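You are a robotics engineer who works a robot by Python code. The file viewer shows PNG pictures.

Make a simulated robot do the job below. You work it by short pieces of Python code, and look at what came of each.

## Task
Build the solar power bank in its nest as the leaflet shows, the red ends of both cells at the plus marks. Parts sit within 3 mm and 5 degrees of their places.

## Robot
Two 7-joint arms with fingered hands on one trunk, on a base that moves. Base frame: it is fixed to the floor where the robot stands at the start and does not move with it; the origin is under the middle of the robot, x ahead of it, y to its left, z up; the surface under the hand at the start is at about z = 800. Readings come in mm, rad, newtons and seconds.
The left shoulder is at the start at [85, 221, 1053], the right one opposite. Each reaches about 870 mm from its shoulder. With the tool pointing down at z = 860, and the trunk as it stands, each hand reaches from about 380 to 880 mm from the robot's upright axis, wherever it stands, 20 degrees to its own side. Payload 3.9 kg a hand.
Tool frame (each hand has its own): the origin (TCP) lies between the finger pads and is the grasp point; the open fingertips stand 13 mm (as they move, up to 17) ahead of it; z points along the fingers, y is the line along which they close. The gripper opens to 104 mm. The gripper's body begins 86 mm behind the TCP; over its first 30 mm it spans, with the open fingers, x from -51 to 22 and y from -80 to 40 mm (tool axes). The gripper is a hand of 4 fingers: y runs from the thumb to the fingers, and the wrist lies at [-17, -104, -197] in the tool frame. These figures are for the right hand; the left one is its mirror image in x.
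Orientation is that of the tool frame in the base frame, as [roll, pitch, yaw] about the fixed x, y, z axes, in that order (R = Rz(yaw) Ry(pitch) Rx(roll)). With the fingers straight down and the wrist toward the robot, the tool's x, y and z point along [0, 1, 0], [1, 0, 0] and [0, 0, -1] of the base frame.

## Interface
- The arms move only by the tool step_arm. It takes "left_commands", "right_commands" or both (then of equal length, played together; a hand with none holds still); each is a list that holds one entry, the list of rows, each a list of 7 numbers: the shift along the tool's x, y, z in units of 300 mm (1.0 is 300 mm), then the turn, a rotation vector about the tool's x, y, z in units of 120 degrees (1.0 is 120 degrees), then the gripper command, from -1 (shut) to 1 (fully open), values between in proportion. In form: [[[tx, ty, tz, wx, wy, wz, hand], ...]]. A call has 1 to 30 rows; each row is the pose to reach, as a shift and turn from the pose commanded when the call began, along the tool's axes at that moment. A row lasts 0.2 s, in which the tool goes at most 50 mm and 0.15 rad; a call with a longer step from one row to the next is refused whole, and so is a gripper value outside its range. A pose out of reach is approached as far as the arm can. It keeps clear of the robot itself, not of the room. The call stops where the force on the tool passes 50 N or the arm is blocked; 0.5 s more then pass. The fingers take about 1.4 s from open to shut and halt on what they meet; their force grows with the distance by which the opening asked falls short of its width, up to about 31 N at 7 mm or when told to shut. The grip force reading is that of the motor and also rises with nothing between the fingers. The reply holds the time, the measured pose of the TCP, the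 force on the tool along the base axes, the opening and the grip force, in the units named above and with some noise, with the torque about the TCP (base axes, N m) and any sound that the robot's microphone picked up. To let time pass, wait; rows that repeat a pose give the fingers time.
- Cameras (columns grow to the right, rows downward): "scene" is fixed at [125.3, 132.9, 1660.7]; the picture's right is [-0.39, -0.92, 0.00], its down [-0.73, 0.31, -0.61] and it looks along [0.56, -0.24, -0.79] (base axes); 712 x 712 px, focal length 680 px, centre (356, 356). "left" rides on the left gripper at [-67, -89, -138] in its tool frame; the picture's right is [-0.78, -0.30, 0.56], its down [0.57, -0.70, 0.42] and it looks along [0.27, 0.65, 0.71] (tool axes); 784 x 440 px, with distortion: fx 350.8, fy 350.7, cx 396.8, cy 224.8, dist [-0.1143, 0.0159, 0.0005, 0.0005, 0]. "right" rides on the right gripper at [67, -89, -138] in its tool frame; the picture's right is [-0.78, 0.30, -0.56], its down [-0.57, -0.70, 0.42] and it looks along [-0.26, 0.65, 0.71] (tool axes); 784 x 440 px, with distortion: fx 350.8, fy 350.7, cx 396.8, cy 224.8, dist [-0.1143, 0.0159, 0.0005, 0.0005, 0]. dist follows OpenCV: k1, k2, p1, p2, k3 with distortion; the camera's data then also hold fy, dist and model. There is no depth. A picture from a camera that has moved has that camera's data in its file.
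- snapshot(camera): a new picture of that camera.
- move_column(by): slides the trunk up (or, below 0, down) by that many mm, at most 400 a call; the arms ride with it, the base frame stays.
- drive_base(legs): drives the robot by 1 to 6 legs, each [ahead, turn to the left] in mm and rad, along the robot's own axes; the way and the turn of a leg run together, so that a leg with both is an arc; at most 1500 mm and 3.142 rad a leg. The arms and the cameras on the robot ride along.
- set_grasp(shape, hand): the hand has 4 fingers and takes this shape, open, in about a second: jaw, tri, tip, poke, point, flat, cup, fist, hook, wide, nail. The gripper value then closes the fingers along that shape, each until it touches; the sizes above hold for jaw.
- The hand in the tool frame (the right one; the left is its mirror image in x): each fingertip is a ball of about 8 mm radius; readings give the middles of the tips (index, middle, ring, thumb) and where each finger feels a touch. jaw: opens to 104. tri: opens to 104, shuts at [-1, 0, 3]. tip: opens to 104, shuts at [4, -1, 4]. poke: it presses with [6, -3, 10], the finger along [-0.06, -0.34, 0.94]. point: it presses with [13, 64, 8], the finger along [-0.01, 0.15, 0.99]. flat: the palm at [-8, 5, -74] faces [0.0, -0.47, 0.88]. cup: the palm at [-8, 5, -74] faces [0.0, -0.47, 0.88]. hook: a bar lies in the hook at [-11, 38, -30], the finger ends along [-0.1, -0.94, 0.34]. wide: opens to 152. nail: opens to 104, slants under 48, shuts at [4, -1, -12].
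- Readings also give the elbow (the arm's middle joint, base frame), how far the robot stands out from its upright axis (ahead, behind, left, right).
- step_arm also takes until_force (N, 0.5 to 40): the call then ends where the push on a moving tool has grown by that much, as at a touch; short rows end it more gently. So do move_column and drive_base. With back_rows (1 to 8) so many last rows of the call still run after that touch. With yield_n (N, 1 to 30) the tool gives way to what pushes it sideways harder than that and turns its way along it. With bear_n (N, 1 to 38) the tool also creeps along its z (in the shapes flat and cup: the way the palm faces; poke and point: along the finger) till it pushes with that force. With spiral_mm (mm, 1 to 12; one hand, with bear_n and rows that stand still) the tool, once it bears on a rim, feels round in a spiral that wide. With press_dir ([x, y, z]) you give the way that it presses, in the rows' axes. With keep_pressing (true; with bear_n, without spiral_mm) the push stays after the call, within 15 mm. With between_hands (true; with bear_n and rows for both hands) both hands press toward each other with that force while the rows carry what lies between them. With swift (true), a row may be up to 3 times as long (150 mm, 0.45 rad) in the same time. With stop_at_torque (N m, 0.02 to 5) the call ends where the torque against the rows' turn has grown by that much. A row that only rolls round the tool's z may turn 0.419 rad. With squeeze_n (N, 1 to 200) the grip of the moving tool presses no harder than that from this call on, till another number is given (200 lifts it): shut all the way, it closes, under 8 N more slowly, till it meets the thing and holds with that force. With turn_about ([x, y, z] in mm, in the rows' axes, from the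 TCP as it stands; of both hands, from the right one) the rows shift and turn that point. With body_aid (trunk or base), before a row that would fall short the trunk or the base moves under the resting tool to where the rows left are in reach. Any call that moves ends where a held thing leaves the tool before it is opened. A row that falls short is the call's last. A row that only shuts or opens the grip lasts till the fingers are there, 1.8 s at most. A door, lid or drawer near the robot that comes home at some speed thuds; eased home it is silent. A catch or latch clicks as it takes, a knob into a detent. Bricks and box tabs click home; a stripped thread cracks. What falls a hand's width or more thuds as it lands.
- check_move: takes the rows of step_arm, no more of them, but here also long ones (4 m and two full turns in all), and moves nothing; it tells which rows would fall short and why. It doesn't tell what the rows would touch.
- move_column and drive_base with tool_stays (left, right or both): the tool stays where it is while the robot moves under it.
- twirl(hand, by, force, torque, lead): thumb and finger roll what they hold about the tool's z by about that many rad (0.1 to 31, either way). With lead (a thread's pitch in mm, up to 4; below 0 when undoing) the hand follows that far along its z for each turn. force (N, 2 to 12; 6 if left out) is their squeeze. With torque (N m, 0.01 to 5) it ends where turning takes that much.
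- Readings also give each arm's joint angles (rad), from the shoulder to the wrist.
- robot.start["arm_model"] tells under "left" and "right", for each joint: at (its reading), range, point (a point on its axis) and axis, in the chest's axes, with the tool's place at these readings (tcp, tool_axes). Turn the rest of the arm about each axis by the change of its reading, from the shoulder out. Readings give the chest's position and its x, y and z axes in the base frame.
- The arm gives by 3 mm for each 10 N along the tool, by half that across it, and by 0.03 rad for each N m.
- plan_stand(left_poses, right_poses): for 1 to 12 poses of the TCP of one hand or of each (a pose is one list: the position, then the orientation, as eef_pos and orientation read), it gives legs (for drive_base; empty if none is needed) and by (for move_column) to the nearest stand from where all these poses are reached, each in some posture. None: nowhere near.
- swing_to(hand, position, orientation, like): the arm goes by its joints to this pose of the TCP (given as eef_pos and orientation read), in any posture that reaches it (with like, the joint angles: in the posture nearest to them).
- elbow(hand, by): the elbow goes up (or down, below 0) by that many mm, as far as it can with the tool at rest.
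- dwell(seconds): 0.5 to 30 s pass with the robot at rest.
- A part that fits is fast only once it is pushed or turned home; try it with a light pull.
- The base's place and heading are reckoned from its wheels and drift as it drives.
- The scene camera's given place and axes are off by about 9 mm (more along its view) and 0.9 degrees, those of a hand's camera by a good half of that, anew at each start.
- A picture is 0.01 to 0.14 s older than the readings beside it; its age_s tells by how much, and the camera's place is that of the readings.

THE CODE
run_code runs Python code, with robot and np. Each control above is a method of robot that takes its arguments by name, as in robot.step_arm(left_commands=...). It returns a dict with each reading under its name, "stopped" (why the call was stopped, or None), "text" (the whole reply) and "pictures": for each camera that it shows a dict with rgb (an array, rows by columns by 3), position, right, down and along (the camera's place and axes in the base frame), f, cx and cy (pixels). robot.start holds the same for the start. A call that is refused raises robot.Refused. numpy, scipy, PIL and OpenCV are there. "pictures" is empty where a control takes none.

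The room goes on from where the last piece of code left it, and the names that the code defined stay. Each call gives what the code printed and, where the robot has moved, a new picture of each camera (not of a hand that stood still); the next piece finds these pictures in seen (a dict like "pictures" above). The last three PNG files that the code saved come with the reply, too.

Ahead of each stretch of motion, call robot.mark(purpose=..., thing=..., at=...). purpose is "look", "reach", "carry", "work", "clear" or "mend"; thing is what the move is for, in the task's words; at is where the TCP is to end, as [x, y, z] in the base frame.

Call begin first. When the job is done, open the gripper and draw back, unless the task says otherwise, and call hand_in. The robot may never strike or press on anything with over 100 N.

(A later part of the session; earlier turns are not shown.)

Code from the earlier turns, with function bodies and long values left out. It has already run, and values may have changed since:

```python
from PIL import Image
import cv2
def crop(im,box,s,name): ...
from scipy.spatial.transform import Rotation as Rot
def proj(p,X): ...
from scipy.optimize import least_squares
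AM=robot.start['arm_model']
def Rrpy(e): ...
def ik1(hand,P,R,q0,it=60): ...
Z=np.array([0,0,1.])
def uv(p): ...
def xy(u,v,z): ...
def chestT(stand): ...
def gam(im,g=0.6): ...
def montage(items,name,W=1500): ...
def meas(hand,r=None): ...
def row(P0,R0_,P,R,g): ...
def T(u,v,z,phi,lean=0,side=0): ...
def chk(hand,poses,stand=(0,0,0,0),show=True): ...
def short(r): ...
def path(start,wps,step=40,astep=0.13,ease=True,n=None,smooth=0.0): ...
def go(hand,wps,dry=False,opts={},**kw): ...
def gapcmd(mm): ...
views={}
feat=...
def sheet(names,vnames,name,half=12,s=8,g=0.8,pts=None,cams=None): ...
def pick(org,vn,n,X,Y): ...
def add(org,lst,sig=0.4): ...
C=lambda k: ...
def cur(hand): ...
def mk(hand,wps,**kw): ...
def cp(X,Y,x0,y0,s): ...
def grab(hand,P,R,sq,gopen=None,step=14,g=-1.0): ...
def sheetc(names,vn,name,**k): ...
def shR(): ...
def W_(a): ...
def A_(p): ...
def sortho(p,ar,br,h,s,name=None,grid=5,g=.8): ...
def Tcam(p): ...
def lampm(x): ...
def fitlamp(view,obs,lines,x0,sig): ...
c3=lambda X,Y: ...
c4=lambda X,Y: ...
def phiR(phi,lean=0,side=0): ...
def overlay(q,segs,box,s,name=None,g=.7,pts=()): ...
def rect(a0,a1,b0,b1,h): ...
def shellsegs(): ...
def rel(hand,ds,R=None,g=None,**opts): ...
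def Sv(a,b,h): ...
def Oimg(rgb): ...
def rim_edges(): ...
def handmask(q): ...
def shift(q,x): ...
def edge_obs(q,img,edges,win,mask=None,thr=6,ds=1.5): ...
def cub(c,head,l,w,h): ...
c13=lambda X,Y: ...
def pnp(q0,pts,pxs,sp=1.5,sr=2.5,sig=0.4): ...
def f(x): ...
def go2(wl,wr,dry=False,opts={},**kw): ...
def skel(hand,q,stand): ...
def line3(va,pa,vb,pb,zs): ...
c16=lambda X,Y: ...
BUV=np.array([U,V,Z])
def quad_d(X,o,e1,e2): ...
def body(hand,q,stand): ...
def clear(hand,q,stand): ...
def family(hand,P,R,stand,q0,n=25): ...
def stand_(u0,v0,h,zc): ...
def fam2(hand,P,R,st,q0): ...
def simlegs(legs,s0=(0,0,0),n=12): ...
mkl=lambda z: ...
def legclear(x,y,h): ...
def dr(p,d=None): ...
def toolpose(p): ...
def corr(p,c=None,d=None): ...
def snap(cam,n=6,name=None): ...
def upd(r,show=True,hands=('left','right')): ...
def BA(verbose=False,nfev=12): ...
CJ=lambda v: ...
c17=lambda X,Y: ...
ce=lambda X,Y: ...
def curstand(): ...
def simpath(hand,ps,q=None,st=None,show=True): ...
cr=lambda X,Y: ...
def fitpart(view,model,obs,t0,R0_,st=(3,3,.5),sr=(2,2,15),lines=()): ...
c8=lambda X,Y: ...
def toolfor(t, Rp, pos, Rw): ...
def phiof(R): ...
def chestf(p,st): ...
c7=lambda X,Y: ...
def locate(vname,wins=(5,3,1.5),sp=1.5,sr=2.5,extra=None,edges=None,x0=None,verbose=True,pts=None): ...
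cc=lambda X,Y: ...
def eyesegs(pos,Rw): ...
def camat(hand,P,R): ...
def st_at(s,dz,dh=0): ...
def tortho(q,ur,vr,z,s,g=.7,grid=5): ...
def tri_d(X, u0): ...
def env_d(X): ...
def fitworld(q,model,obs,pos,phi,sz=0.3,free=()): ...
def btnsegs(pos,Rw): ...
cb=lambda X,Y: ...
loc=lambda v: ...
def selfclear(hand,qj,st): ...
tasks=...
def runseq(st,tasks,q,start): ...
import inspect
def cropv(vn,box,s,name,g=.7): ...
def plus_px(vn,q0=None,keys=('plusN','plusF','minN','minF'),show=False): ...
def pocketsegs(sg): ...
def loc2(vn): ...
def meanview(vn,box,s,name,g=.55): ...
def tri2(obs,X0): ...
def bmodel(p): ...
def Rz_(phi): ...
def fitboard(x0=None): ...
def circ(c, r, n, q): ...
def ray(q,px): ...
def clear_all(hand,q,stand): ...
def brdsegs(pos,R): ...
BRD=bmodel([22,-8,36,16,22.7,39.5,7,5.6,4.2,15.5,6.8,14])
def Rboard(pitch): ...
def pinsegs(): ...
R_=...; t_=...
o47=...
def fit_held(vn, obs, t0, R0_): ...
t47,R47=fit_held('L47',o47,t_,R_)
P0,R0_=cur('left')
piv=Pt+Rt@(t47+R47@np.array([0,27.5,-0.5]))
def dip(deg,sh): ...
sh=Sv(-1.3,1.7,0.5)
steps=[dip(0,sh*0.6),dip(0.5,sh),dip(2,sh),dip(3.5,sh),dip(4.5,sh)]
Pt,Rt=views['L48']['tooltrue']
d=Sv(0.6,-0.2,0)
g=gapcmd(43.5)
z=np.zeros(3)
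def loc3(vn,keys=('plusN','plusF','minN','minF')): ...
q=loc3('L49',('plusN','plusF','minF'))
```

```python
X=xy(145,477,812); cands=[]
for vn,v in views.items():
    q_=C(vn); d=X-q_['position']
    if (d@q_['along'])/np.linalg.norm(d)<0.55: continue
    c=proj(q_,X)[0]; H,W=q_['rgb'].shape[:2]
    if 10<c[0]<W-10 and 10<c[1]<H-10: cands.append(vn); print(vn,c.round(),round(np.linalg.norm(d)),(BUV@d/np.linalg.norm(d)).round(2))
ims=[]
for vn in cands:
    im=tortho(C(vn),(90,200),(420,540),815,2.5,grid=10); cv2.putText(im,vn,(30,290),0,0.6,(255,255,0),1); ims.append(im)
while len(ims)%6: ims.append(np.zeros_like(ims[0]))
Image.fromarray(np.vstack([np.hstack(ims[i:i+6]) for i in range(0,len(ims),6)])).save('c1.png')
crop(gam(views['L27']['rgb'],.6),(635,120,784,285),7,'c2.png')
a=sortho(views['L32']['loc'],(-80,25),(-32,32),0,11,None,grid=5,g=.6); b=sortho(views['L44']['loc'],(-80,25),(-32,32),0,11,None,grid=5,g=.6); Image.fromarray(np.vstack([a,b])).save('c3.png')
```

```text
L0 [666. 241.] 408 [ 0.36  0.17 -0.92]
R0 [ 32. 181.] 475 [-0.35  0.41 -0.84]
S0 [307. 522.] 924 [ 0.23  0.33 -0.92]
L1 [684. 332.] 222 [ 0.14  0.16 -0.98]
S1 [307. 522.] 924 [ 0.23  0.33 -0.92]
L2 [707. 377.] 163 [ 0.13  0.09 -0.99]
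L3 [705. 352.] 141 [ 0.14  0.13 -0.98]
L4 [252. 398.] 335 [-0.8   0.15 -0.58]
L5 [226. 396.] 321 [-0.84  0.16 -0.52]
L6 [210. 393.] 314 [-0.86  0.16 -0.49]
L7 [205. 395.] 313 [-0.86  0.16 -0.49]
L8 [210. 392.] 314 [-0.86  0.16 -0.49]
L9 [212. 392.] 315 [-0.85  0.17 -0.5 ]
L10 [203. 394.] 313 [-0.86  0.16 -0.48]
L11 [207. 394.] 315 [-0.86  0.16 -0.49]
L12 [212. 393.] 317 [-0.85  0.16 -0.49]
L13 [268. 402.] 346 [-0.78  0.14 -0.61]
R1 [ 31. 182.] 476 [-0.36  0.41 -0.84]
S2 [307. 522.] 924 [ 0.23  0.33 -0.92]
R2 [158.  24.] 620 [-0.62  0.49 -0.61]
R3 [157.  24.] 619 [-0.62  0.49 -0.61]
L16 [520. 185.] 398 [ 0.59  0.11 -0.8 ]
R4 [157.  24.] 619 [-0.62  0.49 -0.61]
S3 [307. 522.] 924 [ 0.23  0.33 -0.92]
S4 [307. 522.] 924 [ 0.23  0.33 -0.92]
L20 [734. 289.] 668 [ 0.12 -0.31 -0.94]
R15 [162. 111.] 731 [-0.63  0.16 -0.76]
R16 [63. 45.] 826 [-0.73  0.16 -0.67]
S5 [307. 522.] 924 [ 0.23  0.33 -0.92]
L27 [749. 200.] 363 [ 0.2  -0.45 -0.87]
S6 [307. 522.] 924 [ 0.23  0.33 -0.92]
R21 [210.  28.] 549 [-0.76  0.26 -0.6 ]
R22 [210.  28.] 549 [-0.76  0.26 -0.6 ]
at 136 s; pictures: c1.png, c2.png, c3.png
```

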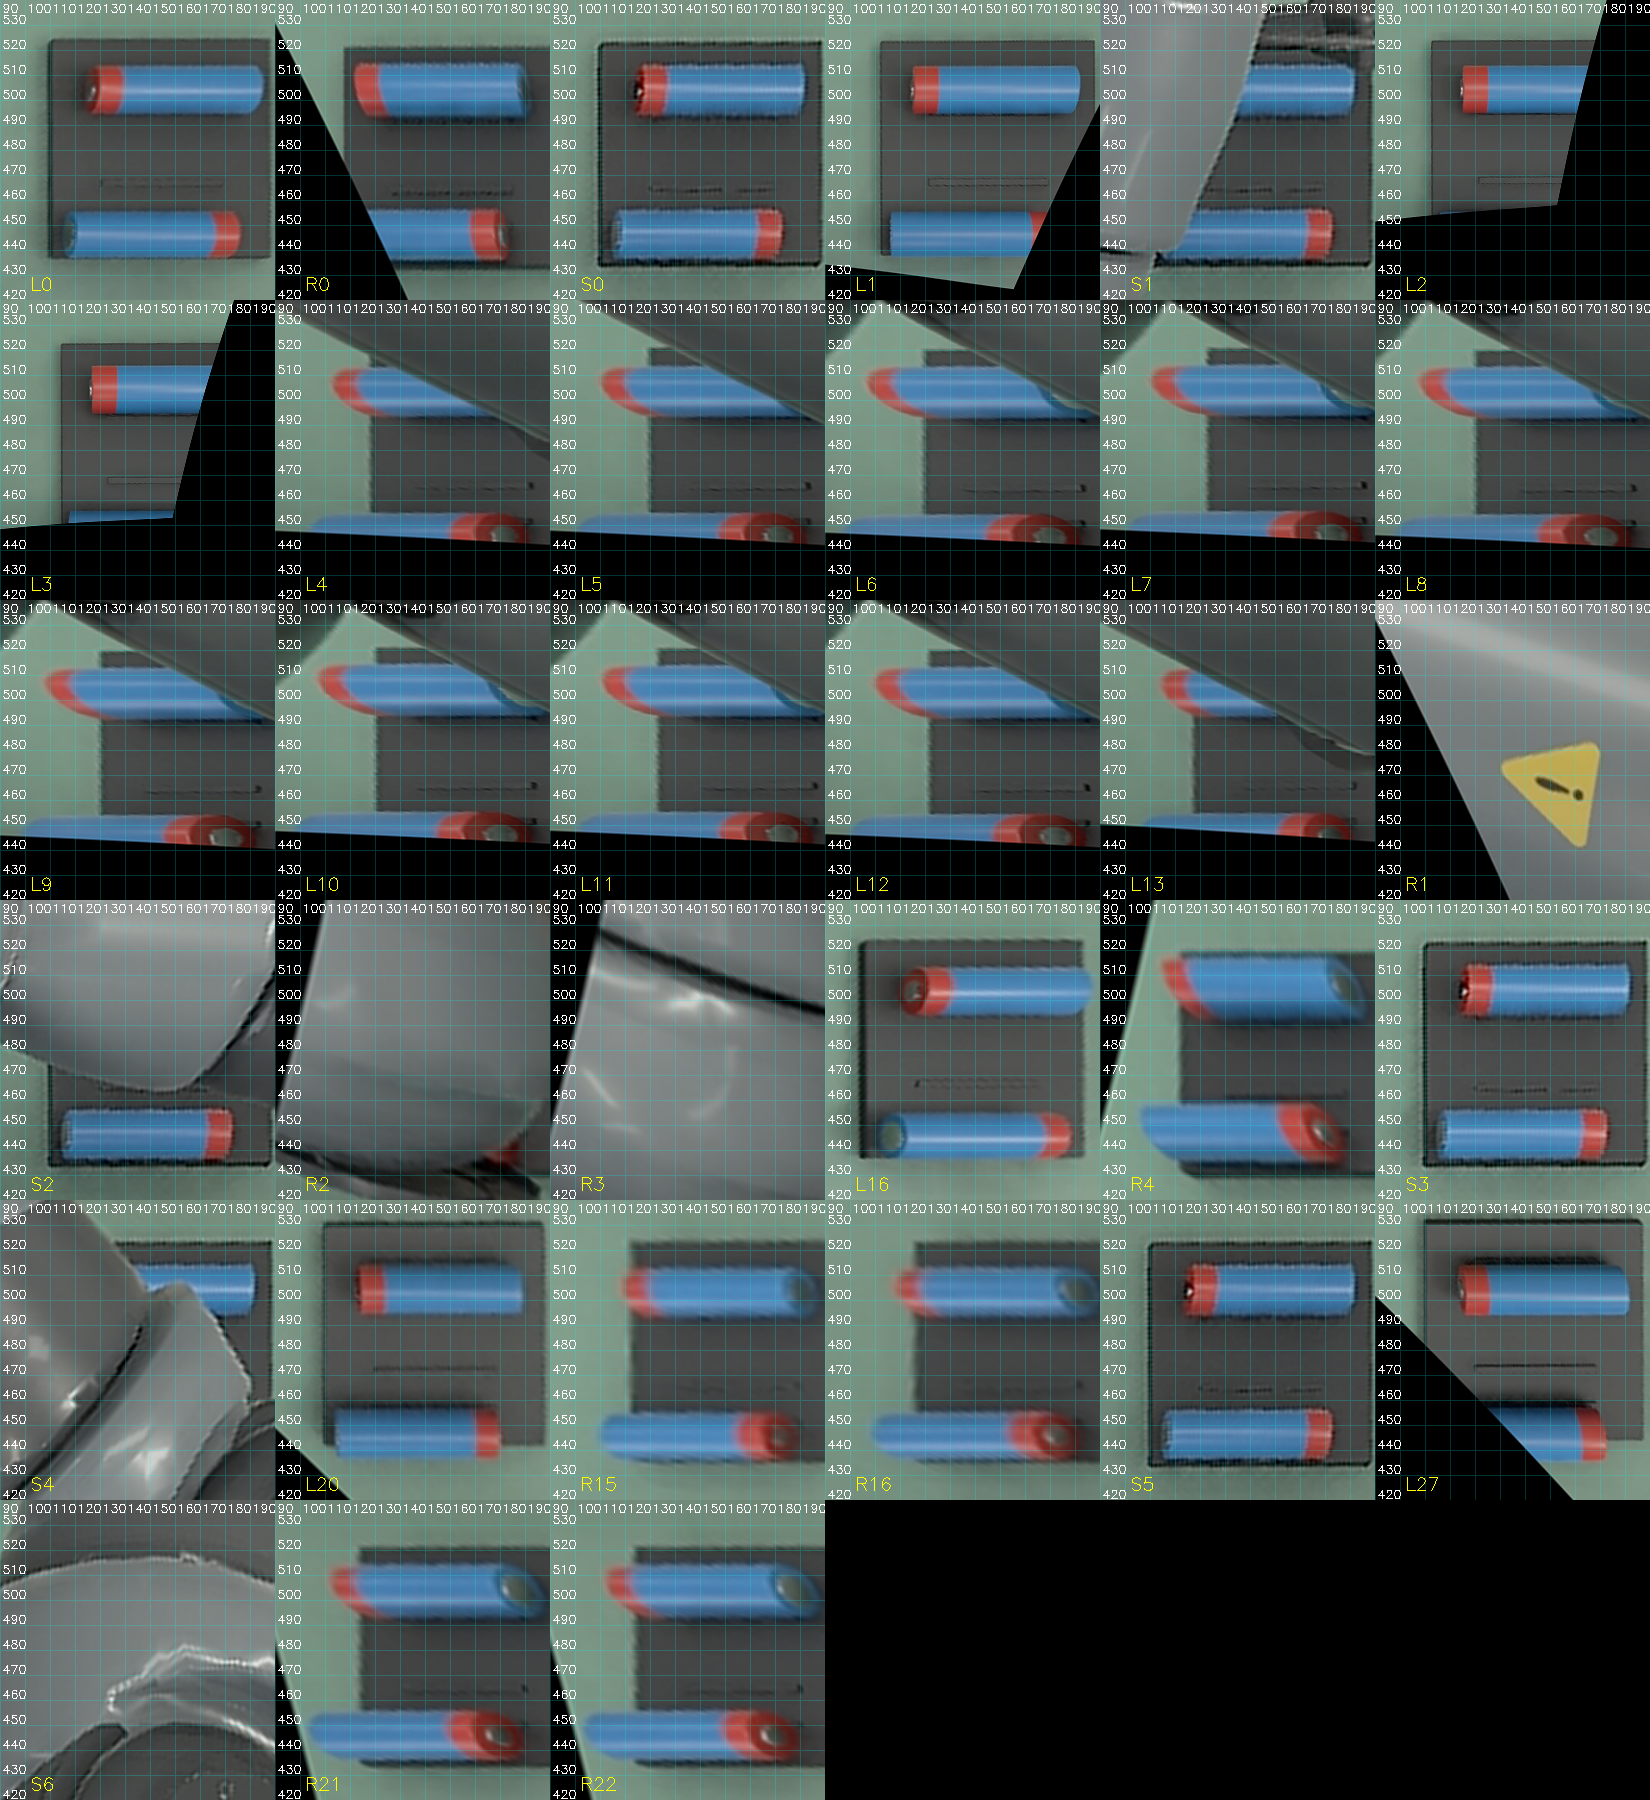

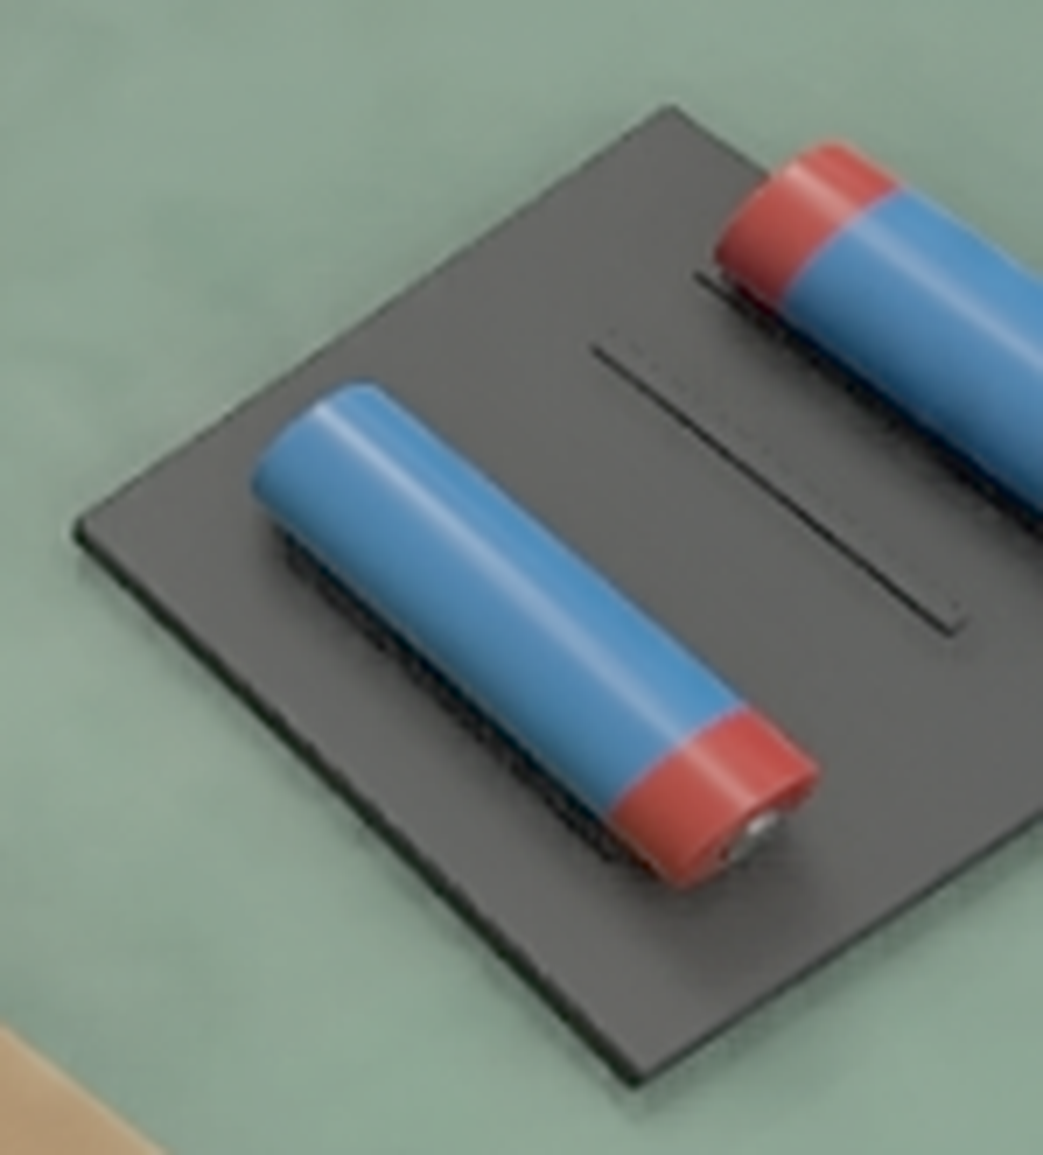

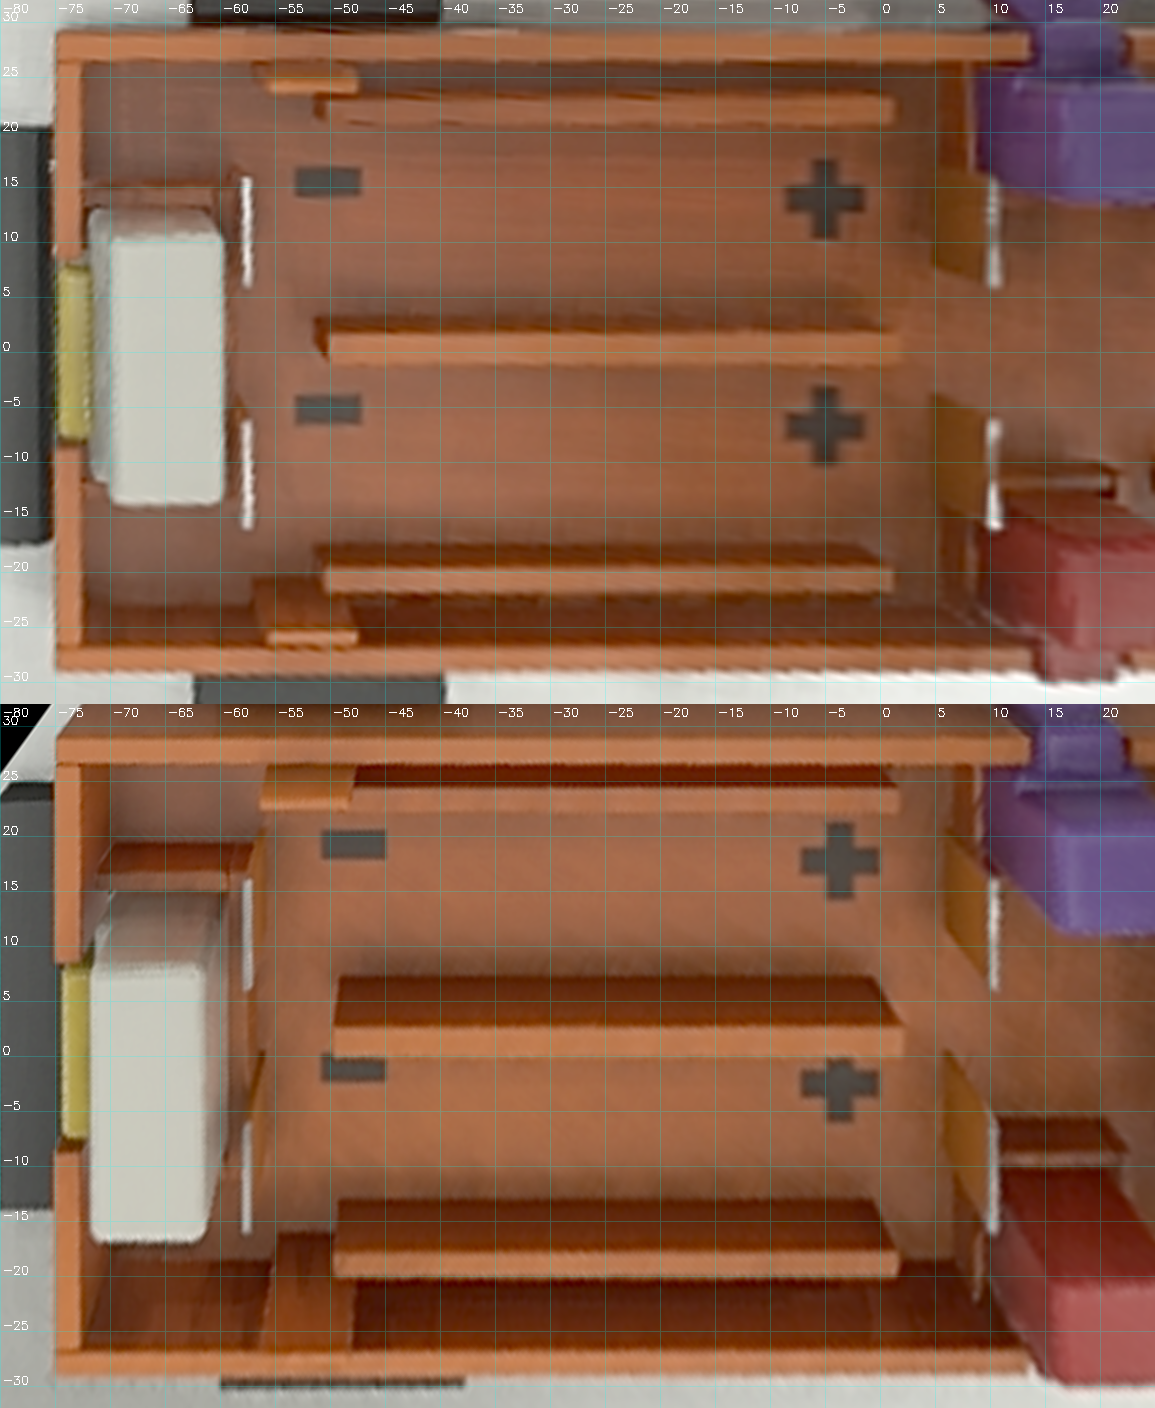

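```python
print({k:uv(feat[k]).round(1) for k in ('matFL','matFR','matNR')})
st=curstand(); print(st)
def simseq(wps,st,q=None,P=None,R=None,hand='left',show=False):
    if P is None: P,R=cur(hand)
    ps=path((P,R,0),[(w[0],w[1],0) for w in wps],smooth=0.5); o=simpath(hand,ps,q=q,st=st,show=False)
    Q=np.array([oo[2] for oo in o]); rg=np.array(robot.start['arm_model'][hand]['range']); mg=np.minimum(Q-rg[:,0],rg[:,1]-Q).min(0)
    print('  n',len(ps),'clear',min(oo[0] for oo in o),'err',max(oo[1] for oo in o),'self',min(round(selfclear(hand,oo[2],st)) for oo in o),'jmargin',mg.min().round(2),mg.argmin(),'q',Q[-1].round(2))
    if show:
        for p,oo in zip(ps,o): print(uv(p[0]).round(0),round(phiof(p[1])),oo[0],oo[1],oo[2].round(2),round(selfclear(hand,oo[2],st)))
    return Q[-1],ps[-1][0],ps[-1][1]
for up in (0,50,100):
    st2=(st[0],st[1],st[2],st[3]+up); print('up',up)
    P,R=cur('left')
    s=simseq([T(420,490,880,-168,0,8),T(220,455,870,-162),T(151,447,840,-162),T(151,447,806,-162)],st2,P=P+Z*up,R=R)
    s=simseq([T(160,450,860,-162),T(360,500,870,-162),T(377,505,820,-162)],st2,*s)
    s=simseq([T(360,505,870,-162),T(200,505,880,-162),T(162,504,840,-162),T(162,504,806,-162)],st2,*s)
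    s=simseq([T(165,495,860,-162),T(250,460,890,-90),T(350,475,880,0,5),T(369,482,850,18,10),T(369,482,822,18,10)],st2,*s)
```

```text
{'matFL': array([112.1, 527.3, 804.8]), 'matFR': array([201.9, 527.7, 804.8]), 'matNR': array([202.1, 437.8, 804.7])}
(np.float64(148.3968151229771), np.float64(-139.1421337486829), np.float64(-14.145290123168648), np.float64(1144.8))
up 0
  n 11 clear (44, 'leaflet', 'wrist') err 0.0 self 109 jmargin 0.02 3 q [ 0.39  1.73 -0.83  2.47  2.04 -1.05 -1.58]
  n 9 clear (19, 'leaflet', 'wrist') err 0.0 self 118 jmargin 0.02 3 q [ 0.85  0.94 -0.95  1.89  1.83 -1.36 -1.24]
  n 9 clear (18, 'box', 'flange') err 0.0 self 121 jmargin 0.21 3 q [ 0.39  1.61 -0.75  2.27  2.06 -1.21 -1.63]
  n 28 clear (23, 'box', 'thumb') err 216.1 self 82 jmargin 0.0 0 q [-1.15  2.57  0.52  2.5   2.86  0.99  0.11]
up 50
  n 11 clear (54, 'box', 'j7') err 0.1 self 108 jmargin 0.08 3 q [ 0.38  1.61 -0.95  2.38  1.88 -1.02 -1.58]
  n 9 clear (19, 'leaflet', 'wrist') err 0.0 self 115 jmargin 0.08 3 q [ 0.81  0.89 -1.02  1.81  1.77 -1.3  -1.31]
  n 9 clear (18, 'box', 'flange') err 0.0 self 118 jmargin 0.26 3 q [ 0.41  1.51 -0.88  2.19  1.94 -1.16 -1.65]
  n 28 clear (23, 'box', 'thumb') err 13.6 self -117 jmargin 0.0 1 q [-0.33 -0.39 -0.67  1.74 -1.29 -1.51  1.35]
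up 100
  n 11 clear (54, 'box', 'j7') err 0.3 self 107 jmargin 0.17 3 q [ 0.37  1.49 -1.06  2.27  1.76 -0.99 -1.6 ]
  n 9 clear (19, 'leaflet', 'wrist') err 0.0 self 109 jmargin 0.16 3 q [ 0.78  0.83 -1.08  1.71  1.73 -1.25 -1.39]
  n 9 clear (18, 'box', 'flange') err 0.0 self 113 jmargin 0.34 3 q [ 0.41  1.41 -0.98  2.09  1.85 -1.11 -1.69]
  n 28 clear (23, 'box', 'thumb') err 0.3 self -114 jmargin 0.0 1 q [-0.36 -0.39 -0.6   1.62 -1.31 -1.4   1.45]
at 136 s; pictures: none, as the robot has not moved
```

```python
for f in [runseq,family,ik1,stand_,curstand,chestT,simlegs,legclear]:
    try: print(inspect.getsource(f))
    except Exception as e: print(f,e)
print({k:[(uv(w[0]).round(0).tolist(),round(phiof(w[1]))) for w in v] for k,v in tasks.items()} if isinstance(tasks,dict) else type(tasks))
```

```text
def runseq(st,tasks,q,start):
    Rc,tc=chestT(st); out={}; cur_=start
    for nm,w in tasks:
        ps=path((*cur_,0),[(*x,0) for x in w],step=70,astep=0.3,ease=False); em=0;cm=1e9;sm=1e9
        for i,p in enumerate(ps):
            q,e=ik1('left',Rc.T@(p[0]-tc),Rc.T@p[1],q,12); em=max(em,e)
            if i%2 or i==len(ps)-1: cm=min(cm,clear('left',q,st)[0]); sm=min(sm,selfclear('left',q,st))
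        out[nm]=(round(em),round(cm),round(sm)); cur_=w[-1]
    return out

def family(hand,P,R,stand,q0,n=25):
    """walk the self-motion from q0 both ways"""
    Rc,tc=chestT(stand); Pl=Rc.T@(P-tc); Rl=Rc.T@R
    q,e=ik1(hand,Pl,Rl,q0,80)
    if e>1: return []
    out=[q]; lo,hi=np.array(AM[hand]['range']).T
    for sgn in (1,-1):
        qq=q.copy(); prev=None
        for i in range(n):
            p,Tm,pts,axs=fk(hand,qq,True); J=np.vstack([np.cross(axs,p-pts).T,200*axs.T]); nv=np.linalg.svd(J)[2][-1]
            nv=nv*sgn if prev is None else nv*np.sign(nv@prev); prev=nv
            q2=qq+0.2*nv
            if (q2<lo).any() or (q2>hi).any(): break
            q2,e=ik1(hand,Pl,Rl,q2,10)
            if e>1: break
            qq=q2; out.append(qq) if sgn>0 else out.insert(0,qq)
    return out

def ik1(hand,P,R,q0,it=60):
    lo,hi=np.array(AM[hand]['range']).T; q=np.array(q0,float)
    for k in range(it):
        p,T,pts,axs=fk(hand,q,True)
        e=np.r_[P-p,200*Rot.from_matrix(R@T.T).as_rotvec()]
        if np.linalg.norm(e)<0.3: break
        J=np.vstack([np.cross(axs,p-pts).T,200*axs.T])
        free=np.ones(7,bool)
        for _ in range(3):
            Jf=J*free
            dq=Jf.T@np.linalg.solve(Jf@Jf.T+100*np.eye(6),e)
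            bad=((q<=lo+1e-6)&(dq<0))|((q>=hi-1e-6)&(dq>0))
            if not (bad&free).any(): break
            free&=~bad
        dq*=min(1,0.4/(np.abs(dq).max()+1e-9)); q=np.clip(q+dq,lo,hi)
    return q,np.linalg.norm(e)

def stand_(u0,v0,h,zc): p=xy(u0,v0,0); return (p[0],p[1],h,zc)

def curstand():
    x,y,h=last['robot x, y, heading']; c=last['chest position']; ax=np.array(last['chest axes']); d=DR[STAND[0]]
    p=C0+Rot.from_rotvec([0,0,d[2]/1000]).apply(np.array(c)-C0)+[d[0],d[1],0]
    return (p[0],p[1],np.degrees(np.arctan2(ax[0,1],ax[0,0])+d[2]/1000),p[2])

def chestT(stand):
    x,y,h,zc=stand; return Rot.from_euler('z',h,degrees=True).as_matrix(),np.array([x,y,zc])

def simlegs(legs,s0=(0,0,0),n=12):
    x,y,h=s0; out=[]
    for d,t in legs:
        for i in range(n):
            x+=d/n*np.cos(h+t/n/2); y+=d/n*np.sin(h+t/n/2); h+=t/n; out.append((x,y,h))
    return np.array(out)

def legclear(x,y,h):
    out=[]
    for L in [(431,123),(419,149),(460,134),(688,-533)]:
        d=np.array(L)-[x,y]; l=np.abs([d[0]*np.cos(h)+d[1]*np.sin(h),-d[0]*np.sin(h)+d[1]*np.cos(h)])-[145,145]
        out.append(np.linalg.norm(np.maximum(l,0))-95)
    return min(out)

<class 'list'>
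at 136 s; pictures: none, as the robot has not moved
```

```python
print([(n,[(uv(w[0]).round(0).tolist(),round(phiof(w[1]))) for w in ws]) for n,ws in tasks])
rng=np.random.default_rng(0); lo,hi=np.array(AM['left']['range']).T
def allsol(P,R,st,n=40,hand='left'):
    lo,hi=np.array(AM[hand]['range']).T
    Rc,tc=chestT(st); out=[]
    for i in range(n):
        q,e=ik1(hand,Rc.T@(P-tc),Rc.T@R,rng.uniform(lo,hi),60)
        if e<1:
            c=clear(hand,q,st); s=selfclear(hand,q,st); m=np.minimum(q-lo,hi-q).min()
            if c[0]>10 and s>20: out.append((round(m,2),c[0],round(s),q.round(2).tolist()))
    return sorted(out,reverse=True)
for up in (0,60,120):
    st2=(st[0],st[1],st[2],st[3]+up); print('up',up)
    for nm,(P,R) in dict(p20=T(369,482,822,18,10),p20l0=T(369,482,822,18,0),pickfar20=T(154,504,806,18,0)).items():
        print(' ',nm,allsol(P,R,st2,25)[:3])
```

```text
[('btn', [([230.0, 640.0, 980.0], -120), ([415.0, 470.0, 900.0], -161), ([415.0, 470.0, 828.0], -161)]), ('boardpick', [([415.0, 470.0, 920.0], -150), ([200.0, 620.0, 960.0], -100), ([220.0, 860.0, 920.0], -80), ([345.0, 888.0, 880.0], -80), ([345.0, 888.0, 810.0], -80)]), ('boardplace', [([345.0, 888.0, 880.0], -80), ([220.0, 860.0, 920.0], -80), ([200.0, 620.0, 960.0], -100), ([460.0, 493.0, 900.0], -170), ([460.0, 493.0, 825.0], -170)]), ('cellF', [([460.0, 493.0, 900.0], -170), ([141.0, 507.0, 900.0], -180), ([141.0, 507.0, 815.0], -180), ([141.0, 507.0, 900.0], -180), ([300.0, 520.0, 910.0], -90), ([373.0, 504.0, 900.0], 0), ([373.0, 504.0, 826.0], 0)]), ('cellN', [([373.0, 504.0, 900.0], 0), ([300.0, 500.0, 910.0], -90), ([147.0, 447.0, 900.0], -180), ([147.0, 447.0, 815.0], -180), ([147.0, 447.0, 900.0], -180), ([373.0, 482.0, 900.0], -180), ([373.0, 482.0, 826.0], -180)]), ('lid',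 [([373.0, 482.0, 930.0], -170), ([200.0, 620.0, 980.0], -110), ([108.0, 870.0, 950.0], -90), ([108.0, 870.0, 812.0], -90), ([108.0, 870.0, 960.0], -90), ([250.0, 620.0, 980.0], -70), ([397.0, 493.0, 900.0], 0), ([397.0, 493.0, 835.0], 0)]), ('comp', [([397.0, 493.0, 900.0], 0), ([250.0, 500.0, 920.0], -90), ([20.0, 447.0, 900.0], -165), ([20.0, 447.0, 812.0], -165), ([20.0, 447.0, 900.0], -165), ([455.0, 493.0, 900.0], -110), ([455.0, 493.0, 845.0], -110)])]
up 0
  p20 [(np.float64(0.06), 90, 85, [1.39, 0.62, -1.58, 1.92, -2.23, 1.95, -0.63]), (np.float64(0.02), 90, 86, [1.35, 0.63, -1.54, 1.93, -2.27, 1.98, -0.65]), (np.float64(0.0), 90, 75, [1.68, 0.59, -1.99, 2.24, 1.14, -1.74, 3.0])]
  p20l0 [(np.float64(0.54), 78, 74, [1.79, 0.64, -1.93, 1.92, -1.85, 1.47, -0.54]), (np.float64(0.42), 78, 52, [2.01, 0.51, -2.15, 1.91, -1.67, 1.25, -0.49]), (np.float64(0.02), 78, 98, [1.08, 0.73, -1.25, 1.98, -2.38, 1.99, -0.86])]
  pickfar20 [(np.float64(0.01), 31, 67, [2.06, 0.92, -2.56, 2.46, -2.21, 1.17, -0.21])]
up 60
  p20 [(np.float64(0.38), 90, 64, [1.62, 0.43, -1.95, 1.77, -2.02, 1.63, -0.42]), (np.float64(0.35), 90, 67, [1.58, 0.45, -1.92, 1.78, -2.06, 1.66, -0.44]), (np.float64(0.32), 90, 33, [1.93, 0.21, -2.24, 1.74, -1.7, 1.3, -0.32])]
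  p20l0 [(np.float64(0.49), 78, 64, [1.76, 0.49, -2.07, 1.81, -1.86, 1.34, -0.46]), (np.float64(0.27), 78, 91, [1.28, 0.67, -1.59, 1.86, -2.26, 1.73, -0.67]), (np.float64(0.2), 78, 93, [1.16, 0.68, -1.48, 1.88, -2.35, 1.81, -0.74])]
  pickfar20 [(np.float64(0.16), 31, 66, [1.55, 1.13, -2.24, 2.36, -2.45, 1.4, -0.39]), (np.float64(0.16), 31, 65, [1.53, 1.15, -2.22, 2.36, -2.46, 1.41, -0.4]), (np.float64(0.09), 31, 63, [0.43, 1.38, -1.07, 2.42, -2.72, 1.65, -0.95])]
up 120
  p20 [(np.float64(0.44), 90, 50, [1.61, 0.26, -2.13, 1.61, -1.97, 1.46, -0.35]), (np.float64(0.36), 90, 64, [1.42, 0.38, -1.93, 1.64, -2.18, 1.64, -0.45]), (np.float64(0.36), 90, 64, [1.42, 0.38, -1.93, 1.64, -2.19, 1.65, -0.45])]
  p20l0 [(np.float64(0.09), 78, 54, [0.14, 0.26, -0.67, 1.92, 2.77, 1.89, -1.62]), (np.float64(0.06), 78, 85, [0.71, 0.59, -1.17, 1.81, -2.81, 1.89, -1.02]), (np.float64(0.05), 78, 85, [0.71, 0.59, -1.16, 1.81, -2.81, 1.89, -1.02])]
  pickfar20 [(np.float64(0.32), 31, 66, [1.4, 0.98, -2.24, 2.19, -2.53, 1.37, -0.3]), (np.float64(0.32), 31, 66, [1.39, 0.99, -2.23, 2.19, -2.53, 1.37, -0.31]), (np.float64(0.32), 31, 66, [1.37, 1.01, -2.2, 2.19, -2.55, 1.39, -0.34])]
at 136 s; pictures: none, as the robot has not moved
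```

```python
def chkw(hand,wps):
    P0,R0_=cur(hand); rows=[row(P0,R0_,w[0],w[1],0) for w in wps]
    return robot.check_move(**{hand+'_commands':[rows]})['text'].split('\n')[0]
seqN=[T(420,490,880,-168,0,8),T(220,455,870,-162),T(151,447,840,-162),T(151,447,806,-162),T(160,450,860,-162),T(360,500,870,-162),T(377,505,820,-162),T(360,505,870,-162)]
seqF=[T(200,505,880,-162),T(162,504,840,-162),T(162,504,806,-162),T(165,495,860,-162)]
for mid in ([T(250,460,890,-90),T(350,475,880,0,5)],[T(300,520,910,-90),T(365,490,900,-30),T(369,482,880,10,5)],[T(340,490,900,-130),T(365,490,900,-70),T(369,482,880,0,5)]):
    for lean in (10,0):
        print(lean,chkw('left',seqN+seqF+mid+[T(369,482,850,18,lean),T(369,482,822,18,lean)]))
for vn in ('L4','L12','L15','L16','L17'): print(vn,uv(toolpose(views[vn])[0]).round(),round(phiof(toolpose(views[vn])[1])),views[vn].get('q'))
for up in (0,60):
    st2=(st[0],st[1],st[2],st[3]+up)
    fam=family('left',*T(165,495,860,-162),st2,np.array([0.4,1.55,-0.8,2.25,2.0,-1.2,-1.6]))
    for q_ in fam[::3]:
        print(up,q_.round(2),end=''); simseq([T(300,520,910,-90),T(365,490,900,-30),T(369,482,880,10,5),T(369,482,822,18,10)],st2,q_,*T(165,495,860,-162))
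```

```text
10 left hand would fall short: row 13, 14, 15, 16 (row 13: joint 4, 5 at its end (1 is at the shoulder); short by 27.0 mm and 0.349 rad; another posture of the arm reaches the last pose; with body_aid the robot looks for a place from which the rows are in reach)
0 left hand would fall short: row 13, 14, 15, 16 (row 13: joint 4, 5 at its end (1 is at the shoulder); short by 27.0 mm and 0.349 rad; another posture of the arm reaches the last pose; with body_aid the robot looks for a place from which the rows are in reach)
10 left hand would fall short: row 15, 16, 17 (row 15: joint 6, 7 at its end (1 is at the shoulder); short by 3.0 mm and 0.785 rad; another posture of the arm reaches the last pose; with body_aid the robot looks for a place from which the rows are in reach)
0 left hand would fall short: row 15, 16, 17 (row 15: joint 6, 7 at its end (1 is at the shoulder); short by 3.0 mm and 0.785 rad; another posture of the arm reaches the last pose; with body_aid the robot looks for a place from which the rows are in reach)
10 left hand would fall short: row 16, 17 (row 16: the arm would meet the other arm; short by 7.0 mm and 1.396 rad; another posture of the arm reaches the last pose; with body_aid the robot looks for a place from which the rows are in reach)
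0 left hand would fall short: row 16, 17 (row 16: joint 7 at its end (1 is at the shoulder); short by 4.0 mm and 0.733 rad; another posture of the arm reaches the last pose; with body_aid the robot looks for a place from which the rows are in reach)
L4 [326. 494. 874.] 15 None
L12 [328. 493. 837.] 14 None
L15 [377. 479. 829.] 0 None
L16 [ -27.  524. 1000.] -71 None
L17 [334. 631. 998.] -86 None
0 [ 2.17  1.64 -2.53  2.31  2.4  -0.99 -1.81]  n 26 clear (30, 'box', 'thumb') err 18.4 self 18 jmargin 0.0 2 q [ 1.69  0.58 -1.99  2.24  1.15 -1.74  3.  ]
0 [ 1.79  1.75 -2.12  2.35  2.3  -1.07 -1.72]  n 26 clear (30, 'box', 'thumb') err 18.4 self 18 jmargin 0.0 2 q [ 1.69  0.58 -1.99  2.24  1.15 -1.74  3.  ]
0 [ 1.39  1.79 -1.68  2.36  2.27 -1.12 -1.68]  n 26 clear (30, 'box', 'thumb') err 18.4 self 18 jmargin 0.0 2 q [ 1.69  0.58 -1.99  2.24  1.15 -1.74  3.  ]
0 [ 0.98  1.79 -1.24  2.37  2.26 -1.16 -1.65]  n 26 clear (30, 'box', 'thumb') err 0.3 self -46 jmargin 0.0 3 q [ 0.01 -0.08 -0.82  1.88 -0.93 -1.94  1.41]
0 [ 0.58  1.76 -0.8   2.36  2.23 -1.21 -1.61]  n 26 clear (30, 'box', 'thumb') err 0.3 self -46 jmargin 0.0 3 q [ 0.01 -0.08 -0.82  1.88 -0.93 -1.94  1.41]
0 [ 0.19  1.65 -0.39  2.34  2.16 -1.3  -1.55]  n 26 clear (30, 'box', 'thumb') err 0.3 self -46 jmargin 0.0 3 q [ 0.01 -0.08 -0.82  1.88 -0.93 -1.94  1.41]
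0 [-0.04  1.36 -0.09  2.34  1.97 -1.54 -1.44]  n 26 clear (30, 'box', 'thumb') err 0.3 self -46 jmargin 0.0 3 q [ 0.01 -0.08 -0.82  1.88 -0.93 -1.94  1.41]
0 [-0.08  0.96  0.05  2.35  1.77 -1.89 -1.35]  n 26 clear (30, 'box', 'thumb') err 0.3 self -46 jmargin 0.0 3 q [ 0.01 -0.08 -0.82  1.88 -0.93 -1.94  1.41]
60 [ 2.    1.41 -2.54  2.21  2.52 -0.78 -1.99]  n 26 clear (30, 'box', 'thumb') err 0.2 self 81 jmargin 0.0 2 q [ 1.21  0.59 -1.82  2.09  0.76 -1.95  2.83]
60 [ 1.7   1.59 -2.2   2.26  2.28 -0.9  -1.81]  n 26 clear (30, 'box', 'thumb') err 0.2 self 81 jmargin 0.0 3 q [ 1.21  0.59 -1.82  2.09  0.76 -1.95  2.83]
60 [ 1.32  1.66 -1.78  2.29  2.18 -0.98 -1.73]  n 26 clear (30, 'box', 'thumb') err 0.3 self 81 jmargin 0.0 3 q [ 1.21  0.59 -1.82  2.09  0.76 -1.95  2.84]
60 [ 0.92  1.67 -1.35  2.3   2.12 -1.06 -1.68]  n 26 clear (30, 'box', 'thumb') err 0.2 self 81 jmargin 0.0 3 q [ 1.21  0.59 -1.82  2.09  0.76 -1.95  2.84]
60 [ 0.52  1.63 -0.91  2.29  2.06 -1.14 -1.63]  n 26 clear (30, 'box', 'thumb') err 0.3 self -3 jmargin 0.0 3 q [ 0.1   0.13 -0.95  1.81 -0.67 -1.97  1.69]
60 [ 0.16  1.5  -0.51  2.28  1.95 -1.29 -1.56]  n 26 clear (30, 'box', 'thumb') err 0.3 self -3 jmargin 0.0 5 q [ 0.1   0.13 -0.95  1.81 -0.67 -1.97  1.69]
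60 [-0.07  1.2  -0.21  2.28  1.76 -1.56 -1.49]  n 26 clear (30, 'box', 'thumb') err 0.3 self -5 jmargin 0.0 5 q [ 0.1   0.12 -0.95  1.81 -0.68 -1.97  1.68]
60 [-0.13  0.81 -0.05  2.27  1.54 -1.91 -1.47]  n 26 clear (30, 'box', 'thumb') err 0.2 self -41 jmargin 0.05 3 q [-0.03 -0.02 -0.84  1.77 -0.88 -1.84  1.56]
at 136 s; pictures: scene
```

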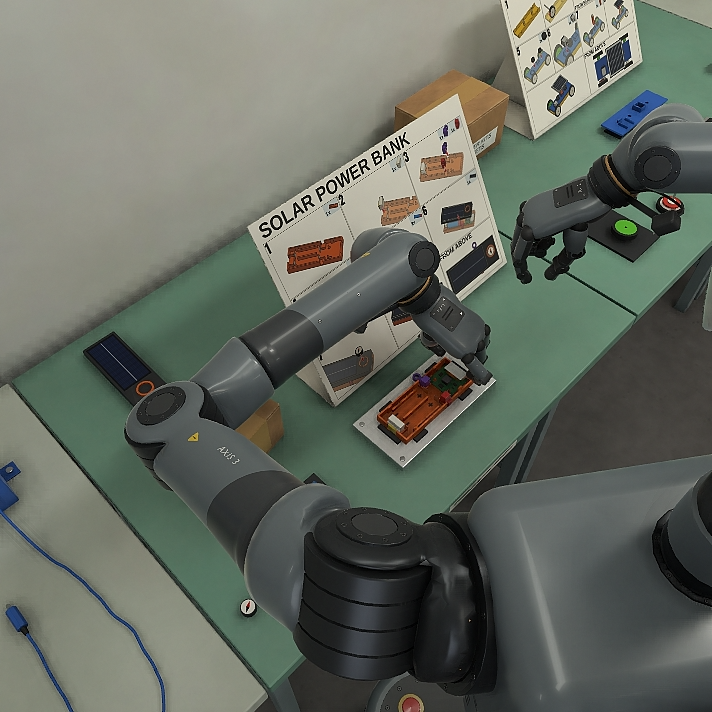

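```python
for up in (120,160,200,240):
    st2=(st[0],st[1],st[2],st[3]+up); print('up',up)
    P,R=cur('left')
    s=simseq([T(330,475,880+up*0.3,-166,0,4),T(200,452,865,-162),T(151,447,835,-162),T(151,447,806,-162)],st2,P=P+Z*up,R=R)
    s=simseq([T(160,450,860,-162),T(355,500,865,-162,-4),T(377,505,818,-162,-4)],st2,*s)
    for mids in ([T(370,500,865,-150),T(300,490,880,-80),T(190,500,865,0)],[T(375,500,870,-150),T(340,490,880,-60),T(200,500,865,10)]):
        s1=simseq(mids+[T(154,504,835,18),T(154,504,806,18)],st2,*s)
        s2=simseq([T(158,502,850,15)]+mids[::-1][:2]+[T(372,484,865,-155,-8),T(377,482,822,-162,-10)],st2,*s1)
```

```text
up 120
  n 11 clear (54, 'box', 'j7') err 0.0 self 110 jmargin 0.22 3 q [ 0.35  1.43 -1.08  2.22  1.72 -0.98 -1.61]
  n 9 clear (33, 'leaflet', 'wrist') err 0.0 self 106 jmargin 0.21 3 q [ 0.77  0.8  -1.12  1.7   1.62 -1.22 -1.35]
  n 27 clear (31, 'box', 'fing') err 0.0 self 19 jmargin 0.08 3 q [-0.49  0.61 -0.64  2.2  -0.48 -1.5   1.69]
  n 27 clear (32, 'box', 'fing') err 0.0 self 19 jmargin 0.08 3 q [ 0.84  0.83 -1.25  1.84  1.5  -1.14 -1.17]
  n 27 clear (31, 'box', 'fing') err 0.0 self 18 jmargin 0.15 3 q [-0.45  0.68 -0.68  2.21 -0.44 -1.52  1.76]
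  n 27 clear (32, 'box', 'fing') err 0.0 self 19 jmargin 0.15 3 q [ 0.83  0.83 -1.25  1.84  1.5  -1.15 -1.17]
up 160
  n 12 clear (54, 'box', 'j7') err 0.0 self 109 jmargin 0.31 3 q [ 0.34  1.34 -1.13  2.11  1.67 -0.95 -1.65]
  n 9 clear (33, 'leaflet', 'wrist') err 0.0 self 100 jmargin 0.3 3 q [ 0.74  0.73 -1.16  1.59  1.59 -1.18 -1.42]
  n 27 clear (31, 'box', 'fing') err 0.0 self 11 jmargin 0.21 3 q [-0.55  0.4  -0.56  2.04 -0.6  -1.33  1.6 ]
  n 27 clear (32, 'box', 'fing') err 0.0 self 10 jmargin 0.21 3 q [ 0.81  0.77 -1.29  1.73  1.47 -1.09 -1.23]
  n 27 clear (31, 'box', 'fing') err 0.0 self 8 jmargin 0.28 3 q [-0.51  0.49 -0.61  2.05 -0.56 -1.37  1.67]
  n 27 clear (32, 'box', 'fing') err 0.0 self 8 jmargin 0.28 3 q [ 0.8   0.77 -1.29  1.73  1.47 -1.1  -1.23]
up 200
  n 12 clear (54, 'box', 'j7') err 0.0 self 109 jmargin 0.42 3 q [ 0.34  1.24 -1.18  1.98  1.64 -0.93 -1.7 ]
  n 9 clear (34, 'leaflet', 'wrist') err 0.0 self 92 jmargin 0.41 3 q [ 0.72  0.66 -1.19  1.46  1.58 -1.14 -1.5 ]
  n 27 clear (31, 'box', 'fing') err 0.0 self 10 jmargin 0.33 3 q [-0.59  0.21 -0.46  1.88 -0.72 -1.16  1.52]
  n 27 clear (32, 'box', 'fing') err 0.0 self 8 jmargin 0.33 3 q [ 0.78  0.7  -1.33  1.61  1.46 -1.05 -1.29]
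  n 27 clear (31, 'box', 'fing') err 0.0 self 4 jmargin 0.41 3 q [-0.55  0.31 -0.52  1.89 -0.67 -1.21  1.6 ]
  n 27 clear (32, 'box', 'fing') err 0.0 self 4 jmargin 0.41 3 q [ 0.77  0.7  -1.32  1.61  1.45 -1.05 -1.29]
up 240
  n 13 clear (54, 'box', 'j7') err 0.0 self 108 jmargin 0.53 3 q [ 0.33  1.13 -1.22  1.84  1.62 -0.91 -1.76]
  n 9 clear (34, 'leaflet', 'wrist') err 0.0 self 82 jmargin 0.54 3 q [ 0.71  0.57 -1.21  1.3   1.58 -1.1  -1.59]
  n 27 clear (31, 'box', 'fing') err 0.0 self -13 jmargin 0.41 1 q [-0.6   0.01 -0.33  1.71 -0.85 -0.97  1.47]
  n 27 clear (32, 'box', 'fing') err 0.0 self -10 jmargin 0.41 1 q [ 0.75  0.62 -1.35  1.47  1.45 -1.   -1.37]
  n 27 clear (31, 'box', 'fing') err 0.0 self 12 jmargin 0.53 1 q [-0.57  0.13 -0.41  1.73 -0.78 -1.04  1.56]
  n 27 clear (32, 'box', 'fing') err 0.0 self 12 jmargin 0.54 1 q [ 0.74  0.61 -1.34  1.47  1.45 -1.01 -1.37]
at 136 s; pictures: none, as the robot has not moved
```

```python
for up in (120,170):
    st2=(st[0],st[1],st[2],st[3]+up); print('up',up)
    fam=family('left',*T(377,505,818,-162,-4),st2,np.array([0.77,0.8,-1.12,1.7,1.62,-1.22,-1.35]))
    for q_ in fam[::2]:
        print(q_.round(2),clear('left',q_,st2),round(selfclear('left',q_,st2)),'elbow',uv(skel('left',q_,st2)[2][3]).round(),end='')
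        s1=simseq([T(375,500,870,-150),T(340,490,880,-60),T(200,500,865,10),T(154,504,835,18),T(154,504,806,18)],st2,q_,*T(377,505,818,-162,-4))
```

```text
up 120
[ 0.26 -0.07 -0.18  1.58  0.58 -1.99 -1.73] (35, 'leaflet', 'wrist') -14 elbow [128. 339. 993.]  n 27 clear (31, 'box', 'fing') err 0.2 self -98 jmargin 0.0 1 q [-0.79 -0.4  -0.3   2.11 -0.92 -0.99  0.94]
[ 0.28  0.13 -0.34  1.62  0.82 -1.89 -1.59] (34, 'leaflet', 'wrist') 35 elbow [ 91. 378. 996.]  n 27 clear (31, 'box', 'fing') err 0.0 self -92 jmargin 0.0 1 q [-0.79 -0.4  -0.3   2.11 -0.92 -0.99  0.94]
[ 0.35  0.33 -0.5   1.65  1.05 -1.75 -1.48] (33, 'leaflet', 'wrist') 62 elbow [  59.  422. 1013.]  n 27 clear (31, 'box', 'fing') err 0.0 self -81 jmargin 0.03 1 q [-0.78 -0.36 -0.3   2.11 -0.91 -1.01  0.96]
[ 0.45  0.53 -0.68  1.68  1.26 -1.58 -1.4 ] (33, 'leaflet', 'wrist') 82 elbow [  38.  467. 1044.]  n 27 clear (31, 'box', 'fing') err 0.0 self -38 jmargin 0.21 3 q [-0.7  -0.03 -0.39  2.13 -0.79 -1.2   1.19]
[ 0.59  0.68 -0.89  1.69  1.45 -1.4  -1.36] (33, 'leaflet', 'wrist') 97 elbow [  30.  507. 1084.]  n 27 clear (31, 'box', 'fing') err 0.0 self -5 jmargin 0.18 3 q [-0.6   0.32 -0.51  2.16 -0.64 -1.38  1.45]
[ 0.77  0.8  -1.12  1.7   1.62 -1.22 -1.35] (33, 'leaflet', 'wrist') 106 elbow [  34.  538. 1129.]  n 27 clear (31, 'box', 'fing') err 0.0 self 19 jmargin 0.15 3 q [-0.45  0.68 -0.68  2.21 -0.44 -1.52  1.76]
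[ 0.97  0.85 -1.36  1.7   1.79 -1.06 -1.38] (33, 'leaflet', 'wrist') 110 elbow [  49.  559. 1174.]  n 27 clear (31, 'box', 'fing') err 0.3 self 16 jmargin 0.11 3 q [-0.21  1.   -0.94  2.26 -0.23 -1.6   2.08]
[ 1.17  0.86 -1.61  1.69  1.98 -0.91 -1.43] (33, 'leaflet', 'wrist') 108 elbow [  73.  571. 1217.]  n 27 clear (31, 'box', 'fing') err 0.3 self 17 jmargin 0.07 3 q [ 0.09  1.19 -1.25  2.3  -0.08 -1.61  2.33]
[ 1.36  0.82 -1.83  1.67  2.2  -0.79 -1.53] (34, 'leaflet', 'wrist') 102 elbow [ 102.  574. 1254.]  n 27 clear (31, 'box', 'fing') err 179.2 self -69 jmargin 0.0 2 q [-0.82 -0.38 -0.03  2.36  2.61  1.01 -2.57]
[ 1.51  0.74 -2.02  1.63  2.45 -0.7  -1.68] (34, 'leaflet', 'wrist') 93 elbow [ 134.  568. 1284.]  n 27 clear (31, 'box', 'fing') err 179.2 self -69 jmargin 0.0 2 q [-0.82 -0.38 -0.03  2.36  2.61  1.01 -2.57]
[ 1.63  0.64 -2.17  1.57  2.72 -0.66 -1.85] (35, 'leaflet', 'thumb') 83 elbow [ 166.  557. 1307.]  n 27 clear (31, 'box', 'fing') err 179.2 self -69 jmargin 0.0 2 q [-0.82 -0.38 -0.03  2.36  2.61  1.01 -2.57]
up 170
[ 0.31 -0.36  0.14  1.36  0.13 -1.92 -2.07] (35, 'leaflet', 'thumb') -41 elbow [ 189.  299. 1063.]  n 27 clear (31, 'box', 'fing') err 0.2 self -95 jmargin 0.0 1 q [-0.74 -0.4  -0.21  1.95 -0.95 -0.87  1.03]
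[ 0.27 -0.19 -0.06  1.4   0.38 -1.9  -1.92] (35, 'leaflet', 'thumb') -25 elbow [ 153.  320. 1048.]  n 27 clear (31, 'box', 'fing') err 0.2 self -95 jmargin 0.0 1 q [-0.74 -0.4  -0.21  1.95 -0.95 -0.87  1.03]
[ 0.26 -0.01 -0.24  1.45  0.63 -1.84 -1.77] (35, 'leaflet', 'wrist') -1 elbow [ 116.  350. 1043.]  n 27 clear (31, 'box', 'fing') err 0.2 self -95 jmargin 0.0 1 q [-0.74 -0.4  -0.21  1.95 -0.95 -0.87  1.03]
[ 0.3   0.19 -0.42  1.49  0.87 -1.73 -1.64] (34, 'leaflet', 'wrist') 44 elbow [  82.  389. 1049.]  n 27 clear (31, 'box', 'fing') err 0.2 self -91 jmargin 0.0 1 q [-0.74 -0.4  -0.21  1.95 -0.95 -0.87  1.03]
[ 0.38  0.38 -0.61  1.52  1.1  -1.59 -1.54] (34, 'leaflet', 'wrist') 65 elbow [  57.  432. 1069.]  n 27 clear (31, 'box', 'fing') err 0.2 self -89 jmargin 0.0 1 q [-0.74 -0.4  -0.21  1.95 -0.95 -0.87  1.03]
[ 0.49  0.54 -0.82  1.54  1.3  -1.43 -1.47] (33, 'leaflet', 'wrist') 82 elbow [  44.  475. 1100.]  n 27 clear (31, 'box', 'fing') err 0.0 self -42 jmargin 0.32 1 q [-0.69 -0.08 -0.34  1.96 -0.83 -1.06  1.25]
[ 0.65  0.67 -1.04  1.56  1.49 -1.25 -1.44] (33, 'leaflet', 'wrist') 94 elbow [  43.  511. 1139.]  n 27 clear (31, 'box', 'fing') err 0.0 self -8 jmargin 0.33 3 q [-0.59  0.27 -0.49  1.99 -0.67 -1.25  1.51]
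[ 0.83  0.74 -1.29  1.56  1.68 -1.09 -1.44] (33, 'leaflet', 'wrist') 101 elbow [  55.  539. 1180.]  n 27 clear (31, 'box', 'fing') err 0.1 self 15 jmargin 0.3 3 q [-0.45  0.61 -0.69  2.03 -0.49 -1.4   1.79]
[ 1.02  0.77 -1.53  1.56  1.88 -0.94 -1.48] (34, 'leaflet', 'wrist') 102 elbow [  77.  557. 1220.]  n 27 clear (31, 'box', 'fing') err 0.2 self 23 jmargin 0.27 3 q [-0.25  0.88 -0.92  2.08 -0.32 -1.49  2.06]
[ 1.2   0.74 -1.76  1.54  2.1  -0.81 -1.56] (34, 'leaflet', 'wrist') 98 elbow [ 105.  565. 1257.]  n 27 clear (31, 'box', 'fing') err 124.2 self -73 jmargin 0.0 1 q [-0.77 -0.4   0.03  2.2   2.59  0.89 -2.54]
[ 1.35  0.68 -1.95  1.5   2.35 -0.71 -1.69] (34, 'leaflet', 'wrist') 91 elbow [ 137.  564. 1287.]  n 27 clear (31, 'box', 'fing') err 124.2 self -73 jmargin 0.0 1 q [-0.77 -0.4   0.03  2.2   2.59  0.89 -2.54]
[ 1.47  0.59 -2.12  1.45  2.63 -0.66 -1.85] (35, 'leaflet', 'thumb') 82 elbow [ 169.  556. 1308.]  n 27 clear (31, 'box', 'fing') err 124.2 self -73 jmargin 0.0 1 q [-0.77 -0.4   0.03  2.2   2.59  0.89 -2.54]
at 136 s; pictures: none, as the robot has not moved
```

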